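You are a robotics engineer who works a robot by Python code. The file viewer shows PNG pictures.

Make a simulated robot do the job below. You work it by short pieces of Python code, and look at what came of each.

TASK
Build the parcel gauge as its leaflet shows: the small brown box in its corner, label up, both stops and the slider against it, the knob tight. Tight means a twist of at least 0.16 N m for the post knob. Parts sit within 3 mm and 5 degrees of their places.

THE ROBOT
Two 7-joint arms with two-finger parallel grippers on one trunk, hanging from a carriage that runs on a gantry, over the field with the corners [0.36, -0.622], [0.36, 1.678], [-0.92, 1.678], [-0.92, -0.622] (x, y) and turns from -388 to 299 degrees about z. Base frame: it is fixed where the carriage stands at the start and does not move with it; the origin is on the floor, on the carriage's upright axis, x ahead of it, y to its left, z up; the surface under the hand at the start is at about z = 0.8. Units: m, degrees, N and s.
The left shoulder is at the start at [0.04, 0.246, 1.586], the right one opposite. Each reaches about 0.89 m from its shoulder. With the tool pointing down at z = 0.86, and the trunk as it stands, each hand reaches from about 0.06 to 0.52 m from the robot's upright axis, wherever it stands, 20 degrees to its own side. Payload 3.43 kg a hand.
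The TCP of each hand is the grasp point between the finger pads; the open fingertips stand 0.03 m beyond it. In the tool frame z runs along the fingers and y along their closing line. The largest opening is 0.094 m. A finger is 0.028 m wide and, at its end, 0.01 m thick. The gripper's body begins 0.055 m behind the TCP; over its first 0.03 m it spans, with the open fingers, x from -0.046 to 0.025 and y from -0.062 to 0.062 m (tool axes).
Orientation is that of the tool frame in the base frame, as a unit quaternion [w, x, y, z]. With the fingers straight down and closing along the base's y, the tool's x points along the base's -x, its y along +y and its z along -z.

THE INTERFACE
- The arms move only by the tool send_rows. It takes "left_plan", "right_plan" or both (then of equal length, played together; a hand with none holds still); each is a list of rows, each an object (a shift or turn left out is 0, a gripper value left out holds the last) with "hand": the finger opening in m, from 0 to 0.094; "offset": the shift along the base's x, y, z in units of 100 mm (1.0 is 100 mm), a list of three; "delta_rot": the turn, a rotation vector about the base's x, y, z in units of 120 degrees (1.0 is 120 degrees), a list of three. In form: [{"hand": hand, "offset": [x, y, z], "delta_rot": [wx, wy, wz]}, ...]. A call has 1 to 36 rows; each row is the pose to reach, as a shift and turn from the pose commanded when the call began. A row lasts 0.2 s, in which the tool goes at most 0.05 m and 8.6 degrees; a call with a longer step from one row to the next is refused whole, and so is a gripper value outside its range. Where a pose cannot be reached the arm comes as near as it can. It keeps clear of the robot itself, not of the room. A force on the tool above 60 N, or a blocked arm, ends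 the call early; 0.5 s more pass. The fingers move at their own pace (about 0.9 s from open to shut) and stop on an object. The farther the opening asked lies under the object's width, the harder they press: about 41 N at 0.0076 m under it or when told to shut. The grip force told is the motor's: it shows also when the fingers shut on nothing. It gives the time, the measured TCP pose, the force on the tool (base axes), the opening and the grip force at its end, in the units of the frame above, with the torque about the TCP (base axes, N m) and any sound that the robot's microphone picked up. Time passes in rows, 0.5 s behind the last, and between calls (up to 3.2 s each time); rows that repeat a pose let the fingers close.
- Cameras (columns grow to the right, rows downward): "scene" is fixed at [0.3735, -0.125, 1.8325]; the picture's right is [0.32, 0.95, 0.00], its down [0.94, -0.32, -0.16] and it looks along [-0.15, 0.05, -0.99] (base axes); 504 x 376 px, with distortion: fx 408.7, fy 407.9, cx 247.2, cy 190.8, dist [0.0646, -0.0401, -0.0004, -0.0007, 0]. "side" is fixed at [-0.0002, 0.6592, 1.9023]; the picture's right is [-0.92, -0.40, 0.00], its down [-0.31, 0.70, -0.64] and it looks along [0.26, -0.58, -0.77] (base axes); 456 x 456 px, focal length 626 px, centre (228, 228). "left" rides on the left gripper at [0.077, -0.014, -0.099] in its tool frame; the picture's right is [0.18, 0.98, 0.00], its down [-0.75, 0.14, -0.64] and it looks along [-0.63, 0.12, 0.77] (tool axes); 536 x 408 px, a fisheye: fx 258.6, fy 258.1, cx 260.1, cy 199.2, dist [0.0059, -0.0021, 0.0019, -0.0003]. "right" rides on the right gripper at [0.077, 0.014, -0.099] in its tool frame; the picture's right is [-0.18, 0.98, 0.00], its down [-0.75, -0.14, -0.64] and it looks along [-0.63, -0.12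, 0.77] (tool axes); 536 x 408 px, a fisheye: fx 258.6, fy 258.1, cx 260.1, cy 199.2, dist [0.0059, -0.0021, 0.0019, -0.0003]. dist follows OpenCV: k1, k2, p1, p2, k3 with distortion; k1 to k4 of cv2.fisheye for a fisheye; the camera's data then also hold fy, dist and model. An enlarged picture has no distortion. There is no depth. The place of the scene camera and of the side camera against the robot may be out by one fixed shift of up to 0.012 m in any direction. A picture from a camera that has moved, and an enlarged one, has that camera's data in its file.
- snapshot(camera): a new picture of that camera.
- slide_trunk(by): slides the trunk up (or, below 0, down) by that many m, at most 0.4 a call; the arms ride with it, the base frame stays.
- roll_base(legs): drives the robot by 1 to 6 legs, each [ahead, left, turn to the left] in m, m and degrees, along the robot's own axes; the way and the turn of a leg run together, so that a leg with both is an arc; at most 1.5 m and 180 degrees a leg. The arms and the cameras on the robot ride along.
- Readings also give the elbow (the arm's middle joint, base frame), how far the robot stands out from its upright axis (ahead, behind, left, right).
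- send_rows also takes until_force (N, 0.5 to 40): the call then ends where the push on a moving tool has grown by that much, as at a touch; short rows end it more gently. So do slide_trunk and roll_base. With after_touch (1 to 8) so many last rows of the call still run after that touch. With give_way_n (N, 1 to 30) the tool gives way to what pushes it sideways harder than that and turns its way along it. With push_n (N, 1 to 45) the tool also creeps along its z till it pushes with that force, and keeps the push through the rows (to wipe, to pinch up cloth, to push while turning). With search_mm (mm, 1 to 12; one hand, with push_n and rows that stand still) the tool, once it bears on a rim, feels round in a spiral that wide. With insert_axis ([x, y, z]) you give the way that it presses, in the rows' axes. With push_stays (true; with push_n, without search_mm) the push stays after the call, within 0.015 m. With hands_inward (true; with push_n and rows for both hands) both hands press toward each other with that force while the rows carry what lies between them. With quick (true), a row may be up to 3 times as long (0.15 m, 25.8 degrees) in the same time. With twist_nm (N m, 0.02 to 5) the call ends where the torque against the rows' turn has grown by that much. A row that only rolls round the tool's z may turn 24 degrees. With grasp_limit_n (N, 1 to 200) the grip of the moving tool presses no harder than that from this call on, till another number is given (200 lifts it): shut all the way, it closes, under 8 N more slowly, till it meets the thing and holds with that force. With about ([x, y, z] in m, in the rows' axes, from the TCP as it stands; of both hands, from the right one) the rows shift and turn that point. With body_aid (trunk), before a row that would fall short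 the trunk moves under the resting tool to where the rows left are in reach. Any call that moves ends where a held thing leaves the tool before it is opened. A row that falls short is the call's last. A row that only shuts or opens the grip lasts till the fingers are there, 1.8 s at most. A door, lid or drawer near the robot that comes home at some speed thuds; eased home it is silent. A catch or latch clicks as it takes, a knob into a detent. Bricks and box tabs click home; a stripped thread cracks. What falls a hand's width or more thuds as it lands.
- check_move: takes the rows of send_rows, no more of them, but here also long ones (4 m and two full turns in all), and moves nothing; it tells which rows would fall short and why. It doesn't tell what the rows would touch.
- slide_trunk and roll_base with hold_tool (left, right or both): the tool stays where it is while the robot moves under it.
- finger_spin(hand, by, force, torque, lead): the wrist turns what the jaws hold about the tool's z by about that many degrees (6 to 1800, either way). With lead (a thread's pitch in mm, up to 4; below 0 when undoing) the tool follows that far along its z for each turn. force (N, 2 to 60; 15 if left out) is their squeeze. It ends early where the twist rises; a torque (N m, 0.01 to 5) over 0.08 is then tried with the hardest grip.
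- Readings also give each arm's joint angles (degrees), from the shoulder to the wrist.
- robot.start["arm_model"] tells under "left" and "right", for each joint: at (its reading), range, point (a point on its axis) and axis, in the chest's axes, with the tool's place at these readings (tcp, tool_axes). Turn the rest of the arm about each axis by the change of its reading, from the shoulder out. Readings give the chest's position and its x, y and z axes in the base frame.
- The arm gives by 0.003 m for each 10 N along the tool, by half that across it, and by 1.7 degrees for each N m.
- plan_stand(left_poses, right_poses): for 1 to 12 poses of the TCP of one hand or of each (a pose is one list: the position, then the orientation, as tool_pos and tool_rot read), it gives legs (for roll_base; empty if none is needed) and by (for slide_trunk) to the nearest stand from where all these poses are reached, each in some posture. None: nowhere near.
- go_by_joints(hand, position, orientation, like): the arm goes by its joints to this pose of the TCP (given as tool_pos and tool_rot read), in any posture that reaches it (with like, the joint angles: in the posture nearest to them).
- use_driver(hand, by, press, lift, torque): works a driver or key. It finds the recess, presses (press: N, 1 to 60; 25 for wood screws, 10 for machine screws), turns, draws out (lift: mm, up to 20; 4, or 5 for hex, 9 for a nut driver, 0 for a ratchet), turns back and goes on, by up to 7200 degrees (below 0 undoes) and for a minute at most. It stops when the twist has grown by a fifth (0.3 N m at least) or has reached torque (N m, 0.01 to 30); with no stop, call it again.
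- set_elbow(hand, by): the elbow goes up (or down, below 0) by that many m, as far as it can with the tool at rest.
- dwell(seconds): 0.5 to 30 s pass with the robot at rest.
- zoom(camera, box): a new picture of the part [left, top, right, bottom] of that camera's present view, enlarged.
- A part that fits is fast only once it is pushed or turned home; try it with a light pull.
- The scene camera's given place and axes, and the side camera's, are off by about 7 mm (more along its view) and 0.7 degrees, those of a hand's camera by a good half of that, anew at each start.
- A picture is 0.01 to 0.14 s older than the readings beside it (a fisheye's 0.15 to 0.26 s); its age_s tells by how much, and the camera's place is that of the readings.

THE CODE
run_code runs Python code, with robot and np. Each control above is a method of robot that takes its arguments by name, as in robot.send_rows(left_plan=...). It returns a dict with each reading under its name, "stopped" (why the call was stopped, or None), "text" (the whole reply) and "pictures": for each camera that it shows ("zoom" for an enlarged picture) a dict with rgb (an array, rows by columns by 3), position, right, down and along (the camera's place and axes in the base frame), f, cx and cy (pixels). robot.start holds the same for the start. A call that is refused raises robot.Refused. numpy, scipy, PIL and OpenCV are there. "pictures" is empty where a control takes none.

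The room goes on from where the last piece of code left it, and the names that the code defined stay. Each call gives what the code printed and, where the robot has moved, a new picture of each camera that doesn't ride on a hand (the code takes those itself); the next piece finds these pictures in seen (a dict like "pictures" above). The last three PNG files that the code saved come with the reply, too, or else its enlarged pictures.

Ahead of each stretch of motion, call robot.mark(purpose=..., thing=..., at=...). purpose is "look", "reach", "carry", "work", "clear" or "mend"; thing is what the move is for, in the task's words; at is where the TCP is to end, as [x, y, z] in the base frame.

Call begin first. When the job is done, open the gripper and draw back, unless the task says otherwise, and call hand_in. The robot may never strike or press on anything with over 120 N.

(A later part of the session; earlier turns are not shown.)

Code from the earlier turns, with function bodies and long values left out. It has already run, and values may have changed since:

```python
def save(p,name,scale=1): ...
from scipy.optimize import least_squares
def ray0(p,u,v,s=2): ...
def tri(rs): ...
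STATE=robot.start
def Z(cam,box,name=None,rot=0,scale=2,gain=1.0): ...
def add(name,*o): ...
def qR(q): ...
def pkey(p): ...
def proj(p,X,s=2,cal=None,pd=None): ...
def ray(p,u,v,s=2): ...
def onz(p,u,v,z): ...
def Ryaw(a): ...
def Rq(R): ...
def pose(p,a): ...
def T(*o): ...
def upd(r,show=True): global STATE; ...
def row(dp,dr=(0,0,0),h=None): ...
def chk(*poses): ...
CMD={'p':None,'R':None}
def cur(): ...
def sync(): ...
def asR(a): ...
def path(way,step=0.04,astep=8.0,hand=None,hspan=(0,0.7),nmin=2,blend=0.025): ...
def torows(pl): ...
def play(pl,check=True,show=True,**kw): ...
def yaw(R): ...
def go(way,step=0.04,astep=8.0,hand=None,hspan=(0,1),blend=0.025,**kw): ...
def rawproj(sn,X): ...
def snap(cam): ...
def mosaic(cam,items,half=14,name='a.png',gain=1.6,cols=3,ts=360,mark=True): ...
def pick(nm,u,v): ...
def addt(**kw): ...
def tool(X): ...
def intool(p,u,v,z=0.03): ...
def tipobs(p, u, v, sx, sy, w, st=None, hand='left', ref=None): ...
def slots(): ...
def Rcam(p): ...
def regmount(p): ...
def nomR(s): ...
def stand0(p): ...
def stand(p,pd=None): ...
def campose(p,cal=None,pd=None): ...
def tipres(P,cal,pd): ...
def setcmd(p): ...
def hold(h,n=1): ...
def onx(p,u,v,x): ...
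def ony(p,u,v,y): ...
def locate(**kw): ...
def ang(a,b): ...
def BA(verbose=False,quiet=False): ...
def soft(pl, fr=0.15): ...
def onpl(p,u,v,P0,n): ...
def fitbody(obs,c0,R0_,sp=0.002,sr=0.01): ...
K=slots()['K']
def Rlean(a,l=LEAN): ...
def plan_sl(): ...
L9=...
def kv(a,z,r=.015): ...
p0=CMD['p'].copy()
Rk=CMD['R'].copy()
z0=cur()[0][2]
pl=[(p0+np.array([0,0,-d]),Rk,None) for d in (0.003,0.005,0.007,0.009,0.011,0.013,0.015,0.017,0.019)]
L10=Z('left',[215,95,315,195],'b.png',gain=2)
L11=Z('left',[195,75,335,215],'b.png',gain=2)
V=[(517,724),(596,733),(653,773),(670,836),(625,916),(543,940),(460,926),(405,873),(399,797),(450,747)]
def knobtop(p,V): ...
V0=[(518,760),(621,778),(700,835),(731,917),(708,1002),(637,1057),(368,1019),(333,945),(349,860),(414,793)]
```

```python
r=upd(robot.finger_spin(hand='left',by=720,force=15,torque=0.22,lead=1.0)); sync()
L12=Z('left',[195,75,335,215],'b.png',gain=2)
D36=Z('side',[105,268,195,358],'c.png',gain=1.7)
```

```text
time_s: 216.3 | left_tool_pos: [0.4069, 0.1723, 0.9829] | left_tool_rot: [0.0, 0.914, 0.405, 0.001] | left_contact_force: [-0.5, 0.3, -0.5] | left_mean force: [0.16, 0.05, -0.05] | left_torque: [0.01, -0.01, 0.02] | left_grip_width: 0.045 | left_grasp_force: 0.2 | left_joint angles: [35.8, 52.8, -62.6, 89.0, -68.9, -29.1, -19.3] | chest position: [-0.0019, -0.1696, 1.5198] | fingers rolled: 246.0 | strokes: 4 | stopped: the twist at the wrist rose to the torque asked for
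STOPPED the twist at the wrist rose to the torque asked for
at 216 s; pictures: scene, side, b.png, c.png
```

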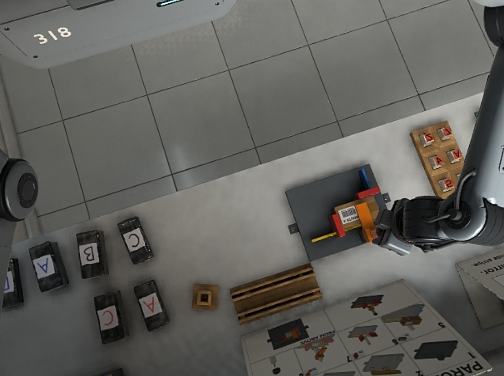

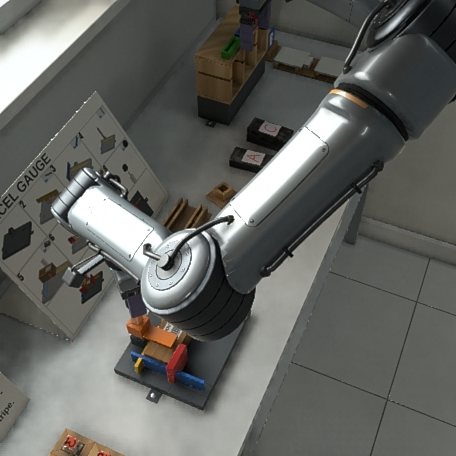

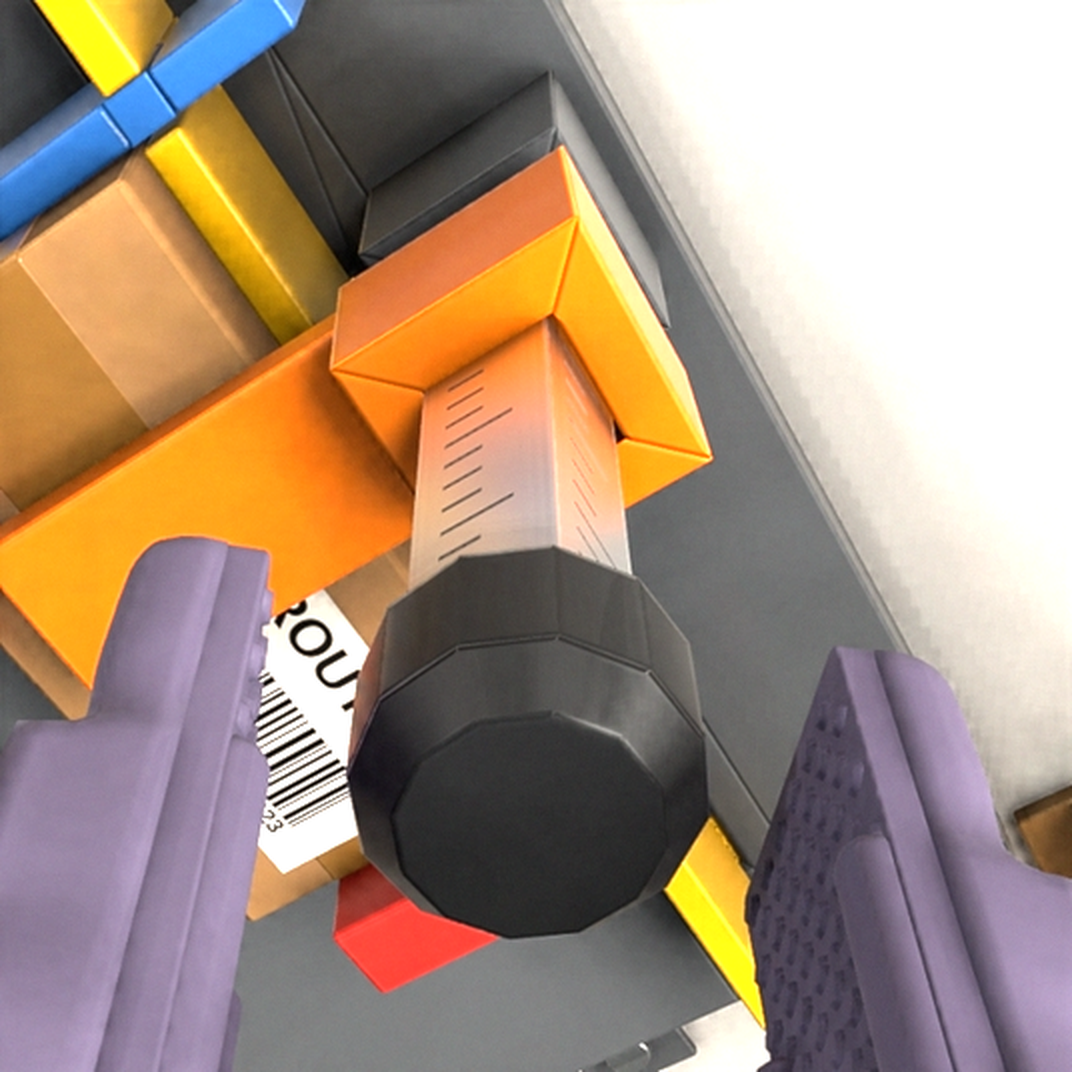

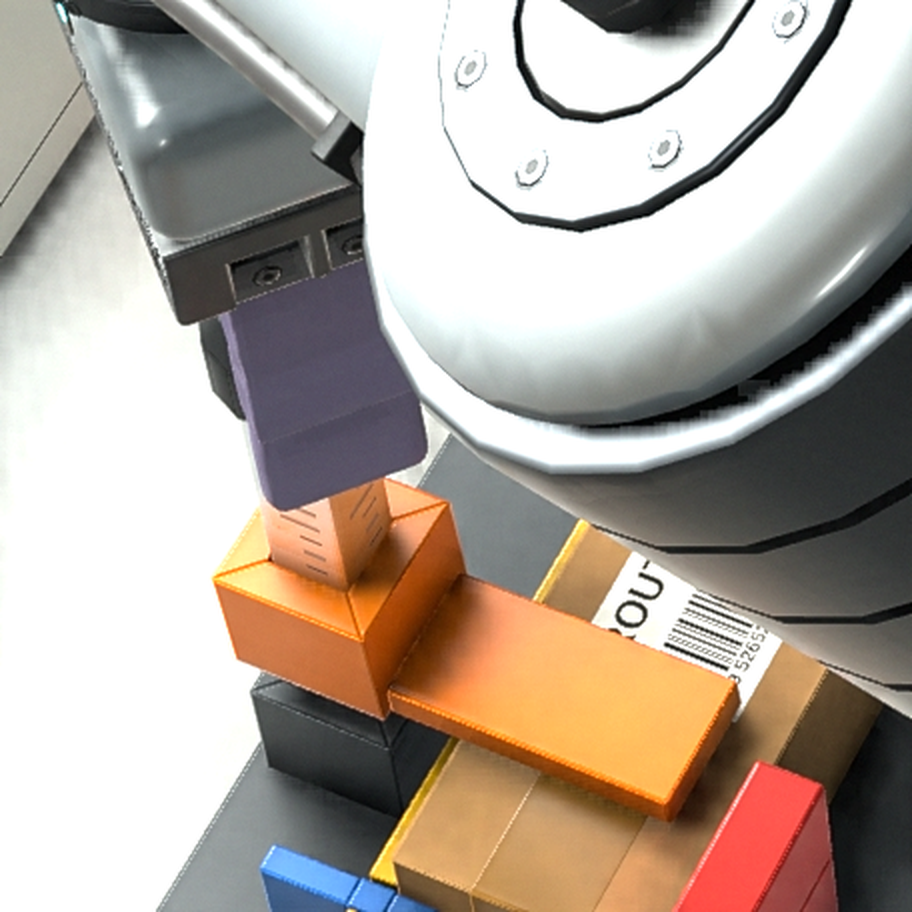

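```python
mosaic('left',['D','k3','k2','A','m5','C'],half=10,cols=3,ts=280,name='a.png')
S22=Z('scene',[322,180,392,250],'b.png',gain=1.4)
L13=Z('left',[60,0,400,300],'c.png',gain=1.5)
```

```text
at 216 s; pictures: a.png, b.png, c.png
```

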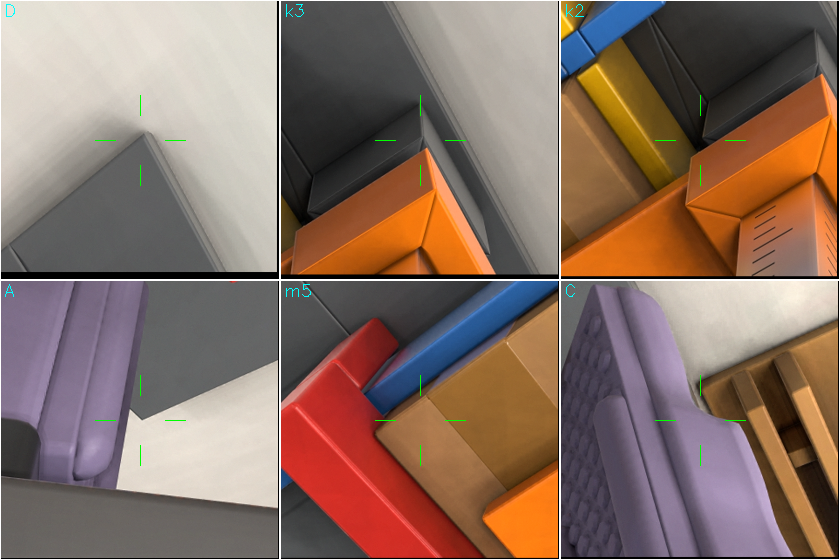

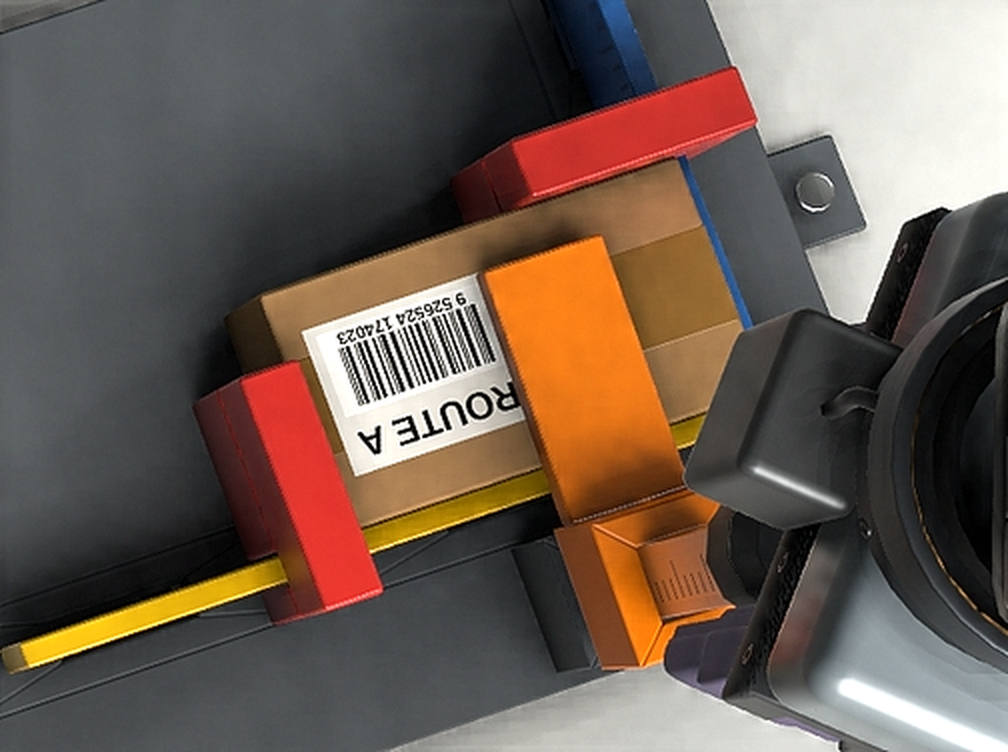

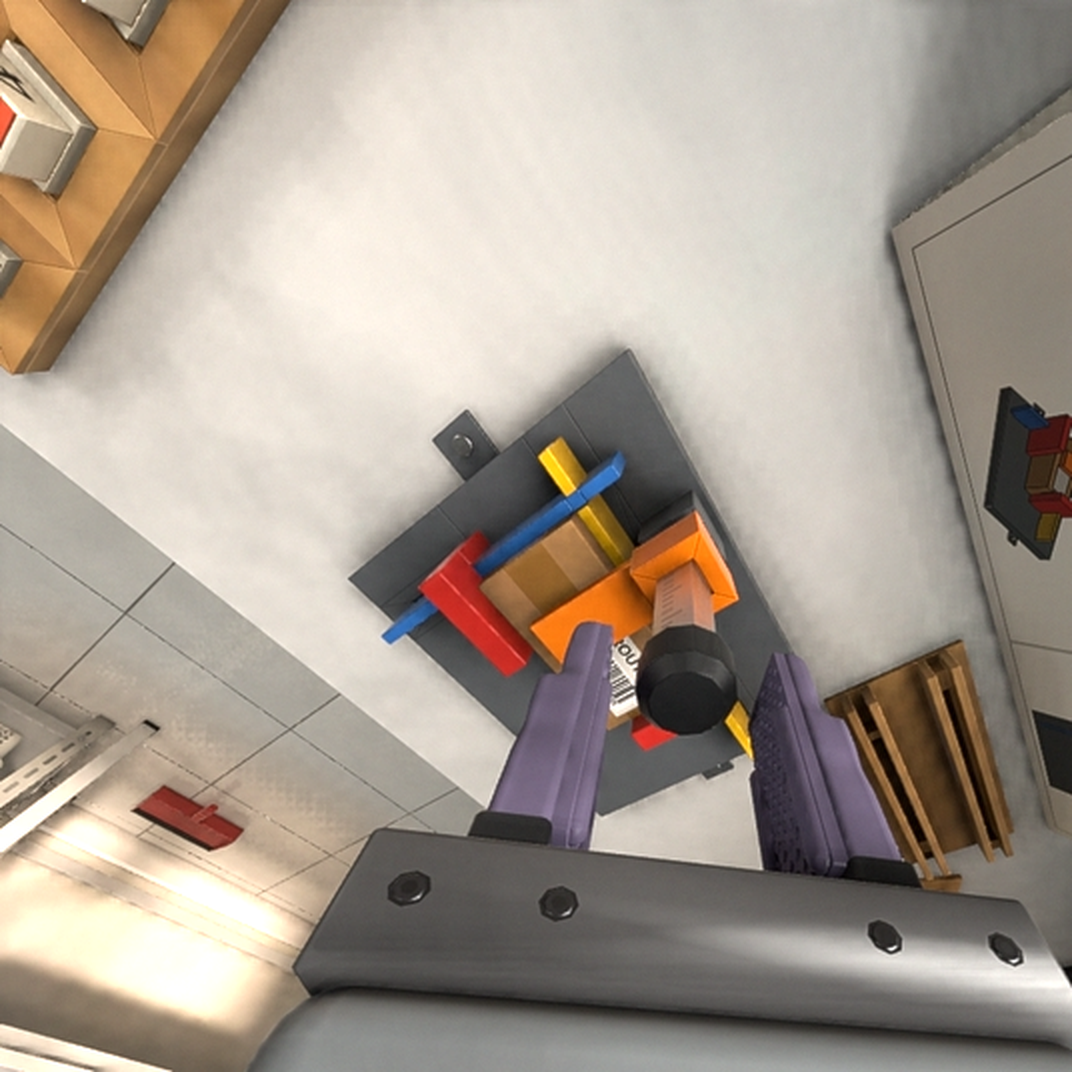

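```python
p0=CMD['p'].copy(); Rk=CMD['R'].copy(); a0=yaw(Rk); print(a0)
robot.mark(purpose='clear',thing='post knob',at=[0.38,-0.02,1.08])
pl=soft(path([(p0+[0,0,0.06],Rk),([0.38,-0.02,1.08],-90)],step=0.04,blend=0.018,hand=0.094,hspan=(0.3,1)))
r=play(pl)
S23=Z('scene',[305,165,398,255],'a.png',gain=1.4)
D37=Z('side',[110,280,225,400],'b.png',gain=1.5)
```

```text
-132.20304425527746
time_s: 218.4 | left_tool_pos: [0.3789, -0.0206, 1.0818] | left_tool_rot: [0.001, 0.708, 0.706, 0.002] | left_contact_force: [-0.7, -0.7, 0.2] | left_torque: [-0.02, 0.0, 0.02] | left_grip_width: 0.0941 | left_grasp_force: 0.0 | left_joint angles: [69.5, 35.5, -97.2, 108.7, -76.8, -22.2, 71.6] | left joints allow a turn about the tool's z of: [260.0, -100.0] | chest position: [-0.0012, -0.1687, 1.5214]
  err mm [-1.1 -0.6  1.8] deg [ 0.081  -0.2431 -0.1621] yaw -90.16
at 218 s; pictures: scene, side, a.png, b.png
```

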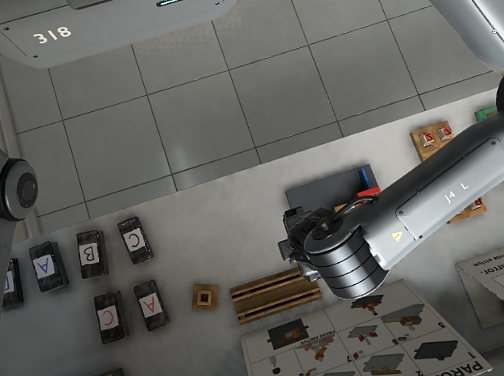

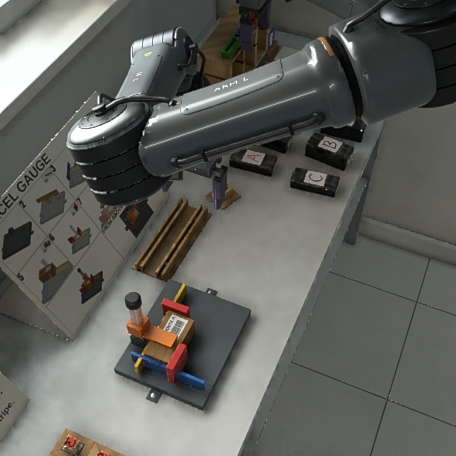

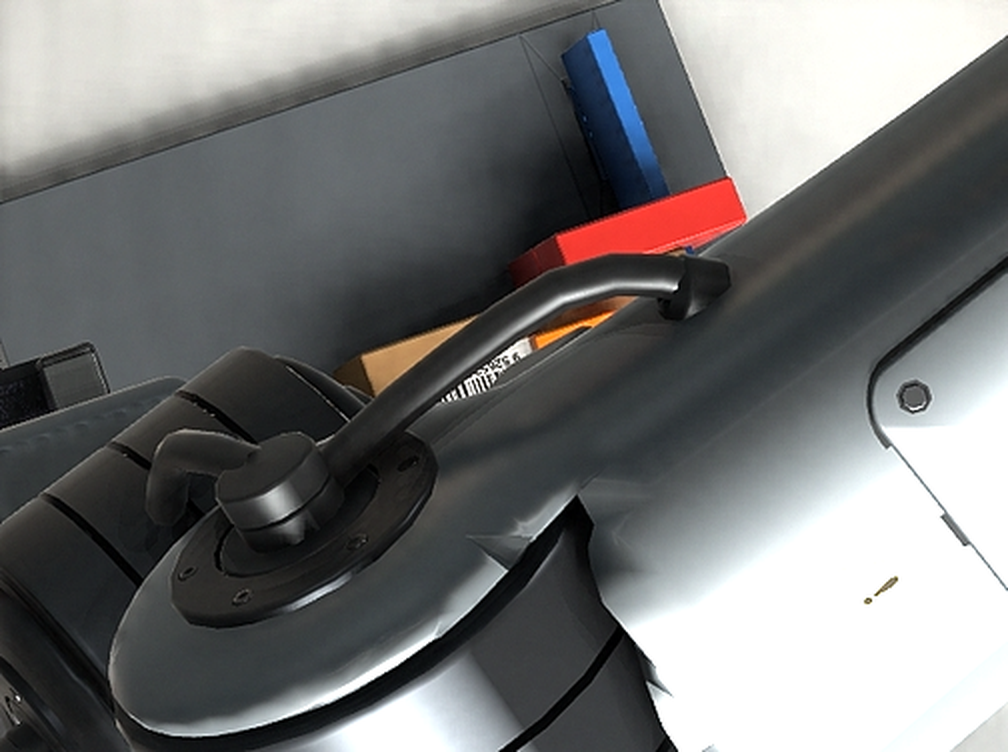

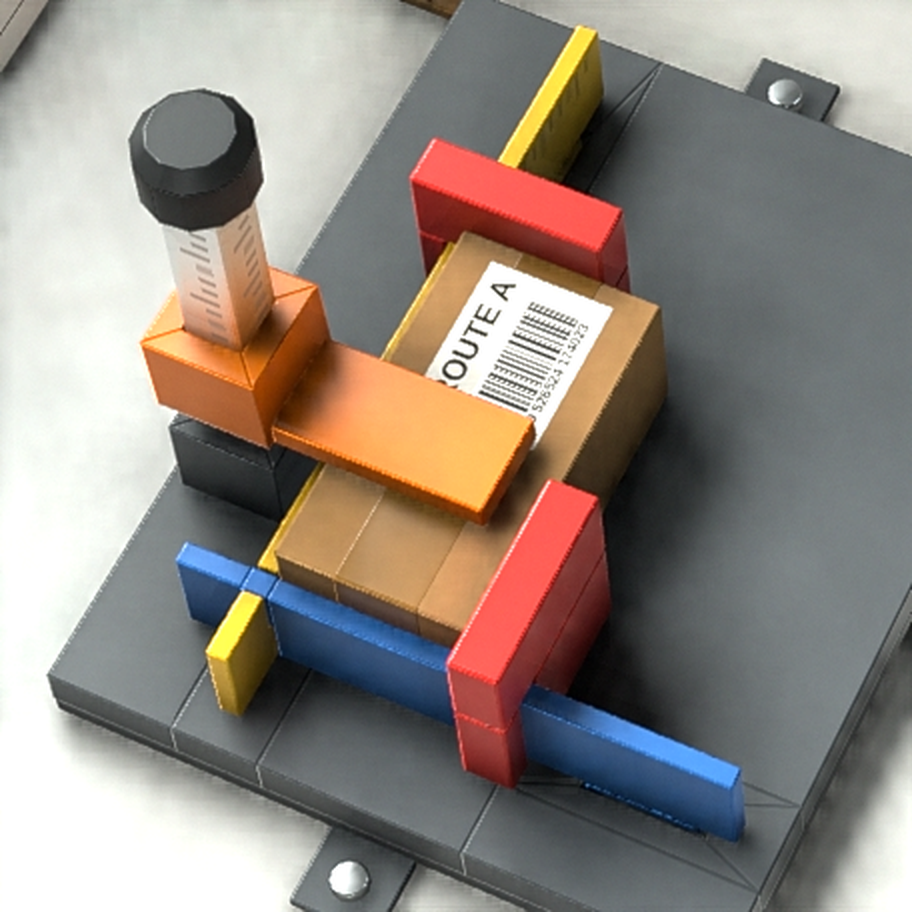

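```python
a1_=T((S22,603,236),(D37,480,510))[0]; a2_=T((S22,485,271),(D37,532,418))[0]
c1_=T((S22,589,524),(D37,316,285))[0]; c4_=T((S22,640,667),(D37,236,254))[0]
c2_=onz(D37,248,391,c1_[2]); c3_=onz(D37,141,342,0.8853)
print('arm tip',a1_,a2_,'collar',c1_,c2_,c3_)
cc=(c1_+c3_)/2; tip=(a1_+a2_)/2; print('collar centre',cc,'socket',K,'yaw',np.degrees(np.arctan2(cc[1]-tip[1],cc[0]-tip[0])),'pitch',np.degrees(np.arctan2(tip[2]-(c1_[2]-0.020),c1_[0]-tip[0])))
print('knob top',onz(D37,190,128,0.9667))
print('box',T((S22,261,295),(D37,661,307))[0],onz(D37,275,555,.8589))
print('stop1',T((S22,299,361),(D37,600,253))[0],T((S22,383,592),(D37,411,179))[0])
print('stop2',T((S22,532,196),(D37,551,480))[0],T((S22,759,121),(D37,446,665))[0])
```

```text
arm tip [0.3319 0.1877 0.869 ] [0.3314 0.1603 0.8695] collar [0.3908 0.157  0.8867] [0.3919 0.1899 0.8867] [0.4228 0.1879 0.8853]
collar centre [0.4068 0.1725 0.886 ] socket [0.4061 0.1728 0.8451] yaw -1.1724810360137998 pitch 2.4878541955854945
knob top [0.4069 0.1719 0.9667]
box [0.32   0.1139 0.8589] [0.3746 0.2139 0.8589]
stop1 [0.3369 0.1134 0.8724] [0.3901 0.1131 0.8724]
stop2 [0.3189 0.1751 0.8723] [0.3191 0.2287 0.8725]
at 218 s; pictures: none, as the robot has not moved
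```

Request:
hand_in()

```text
Handed in.
```

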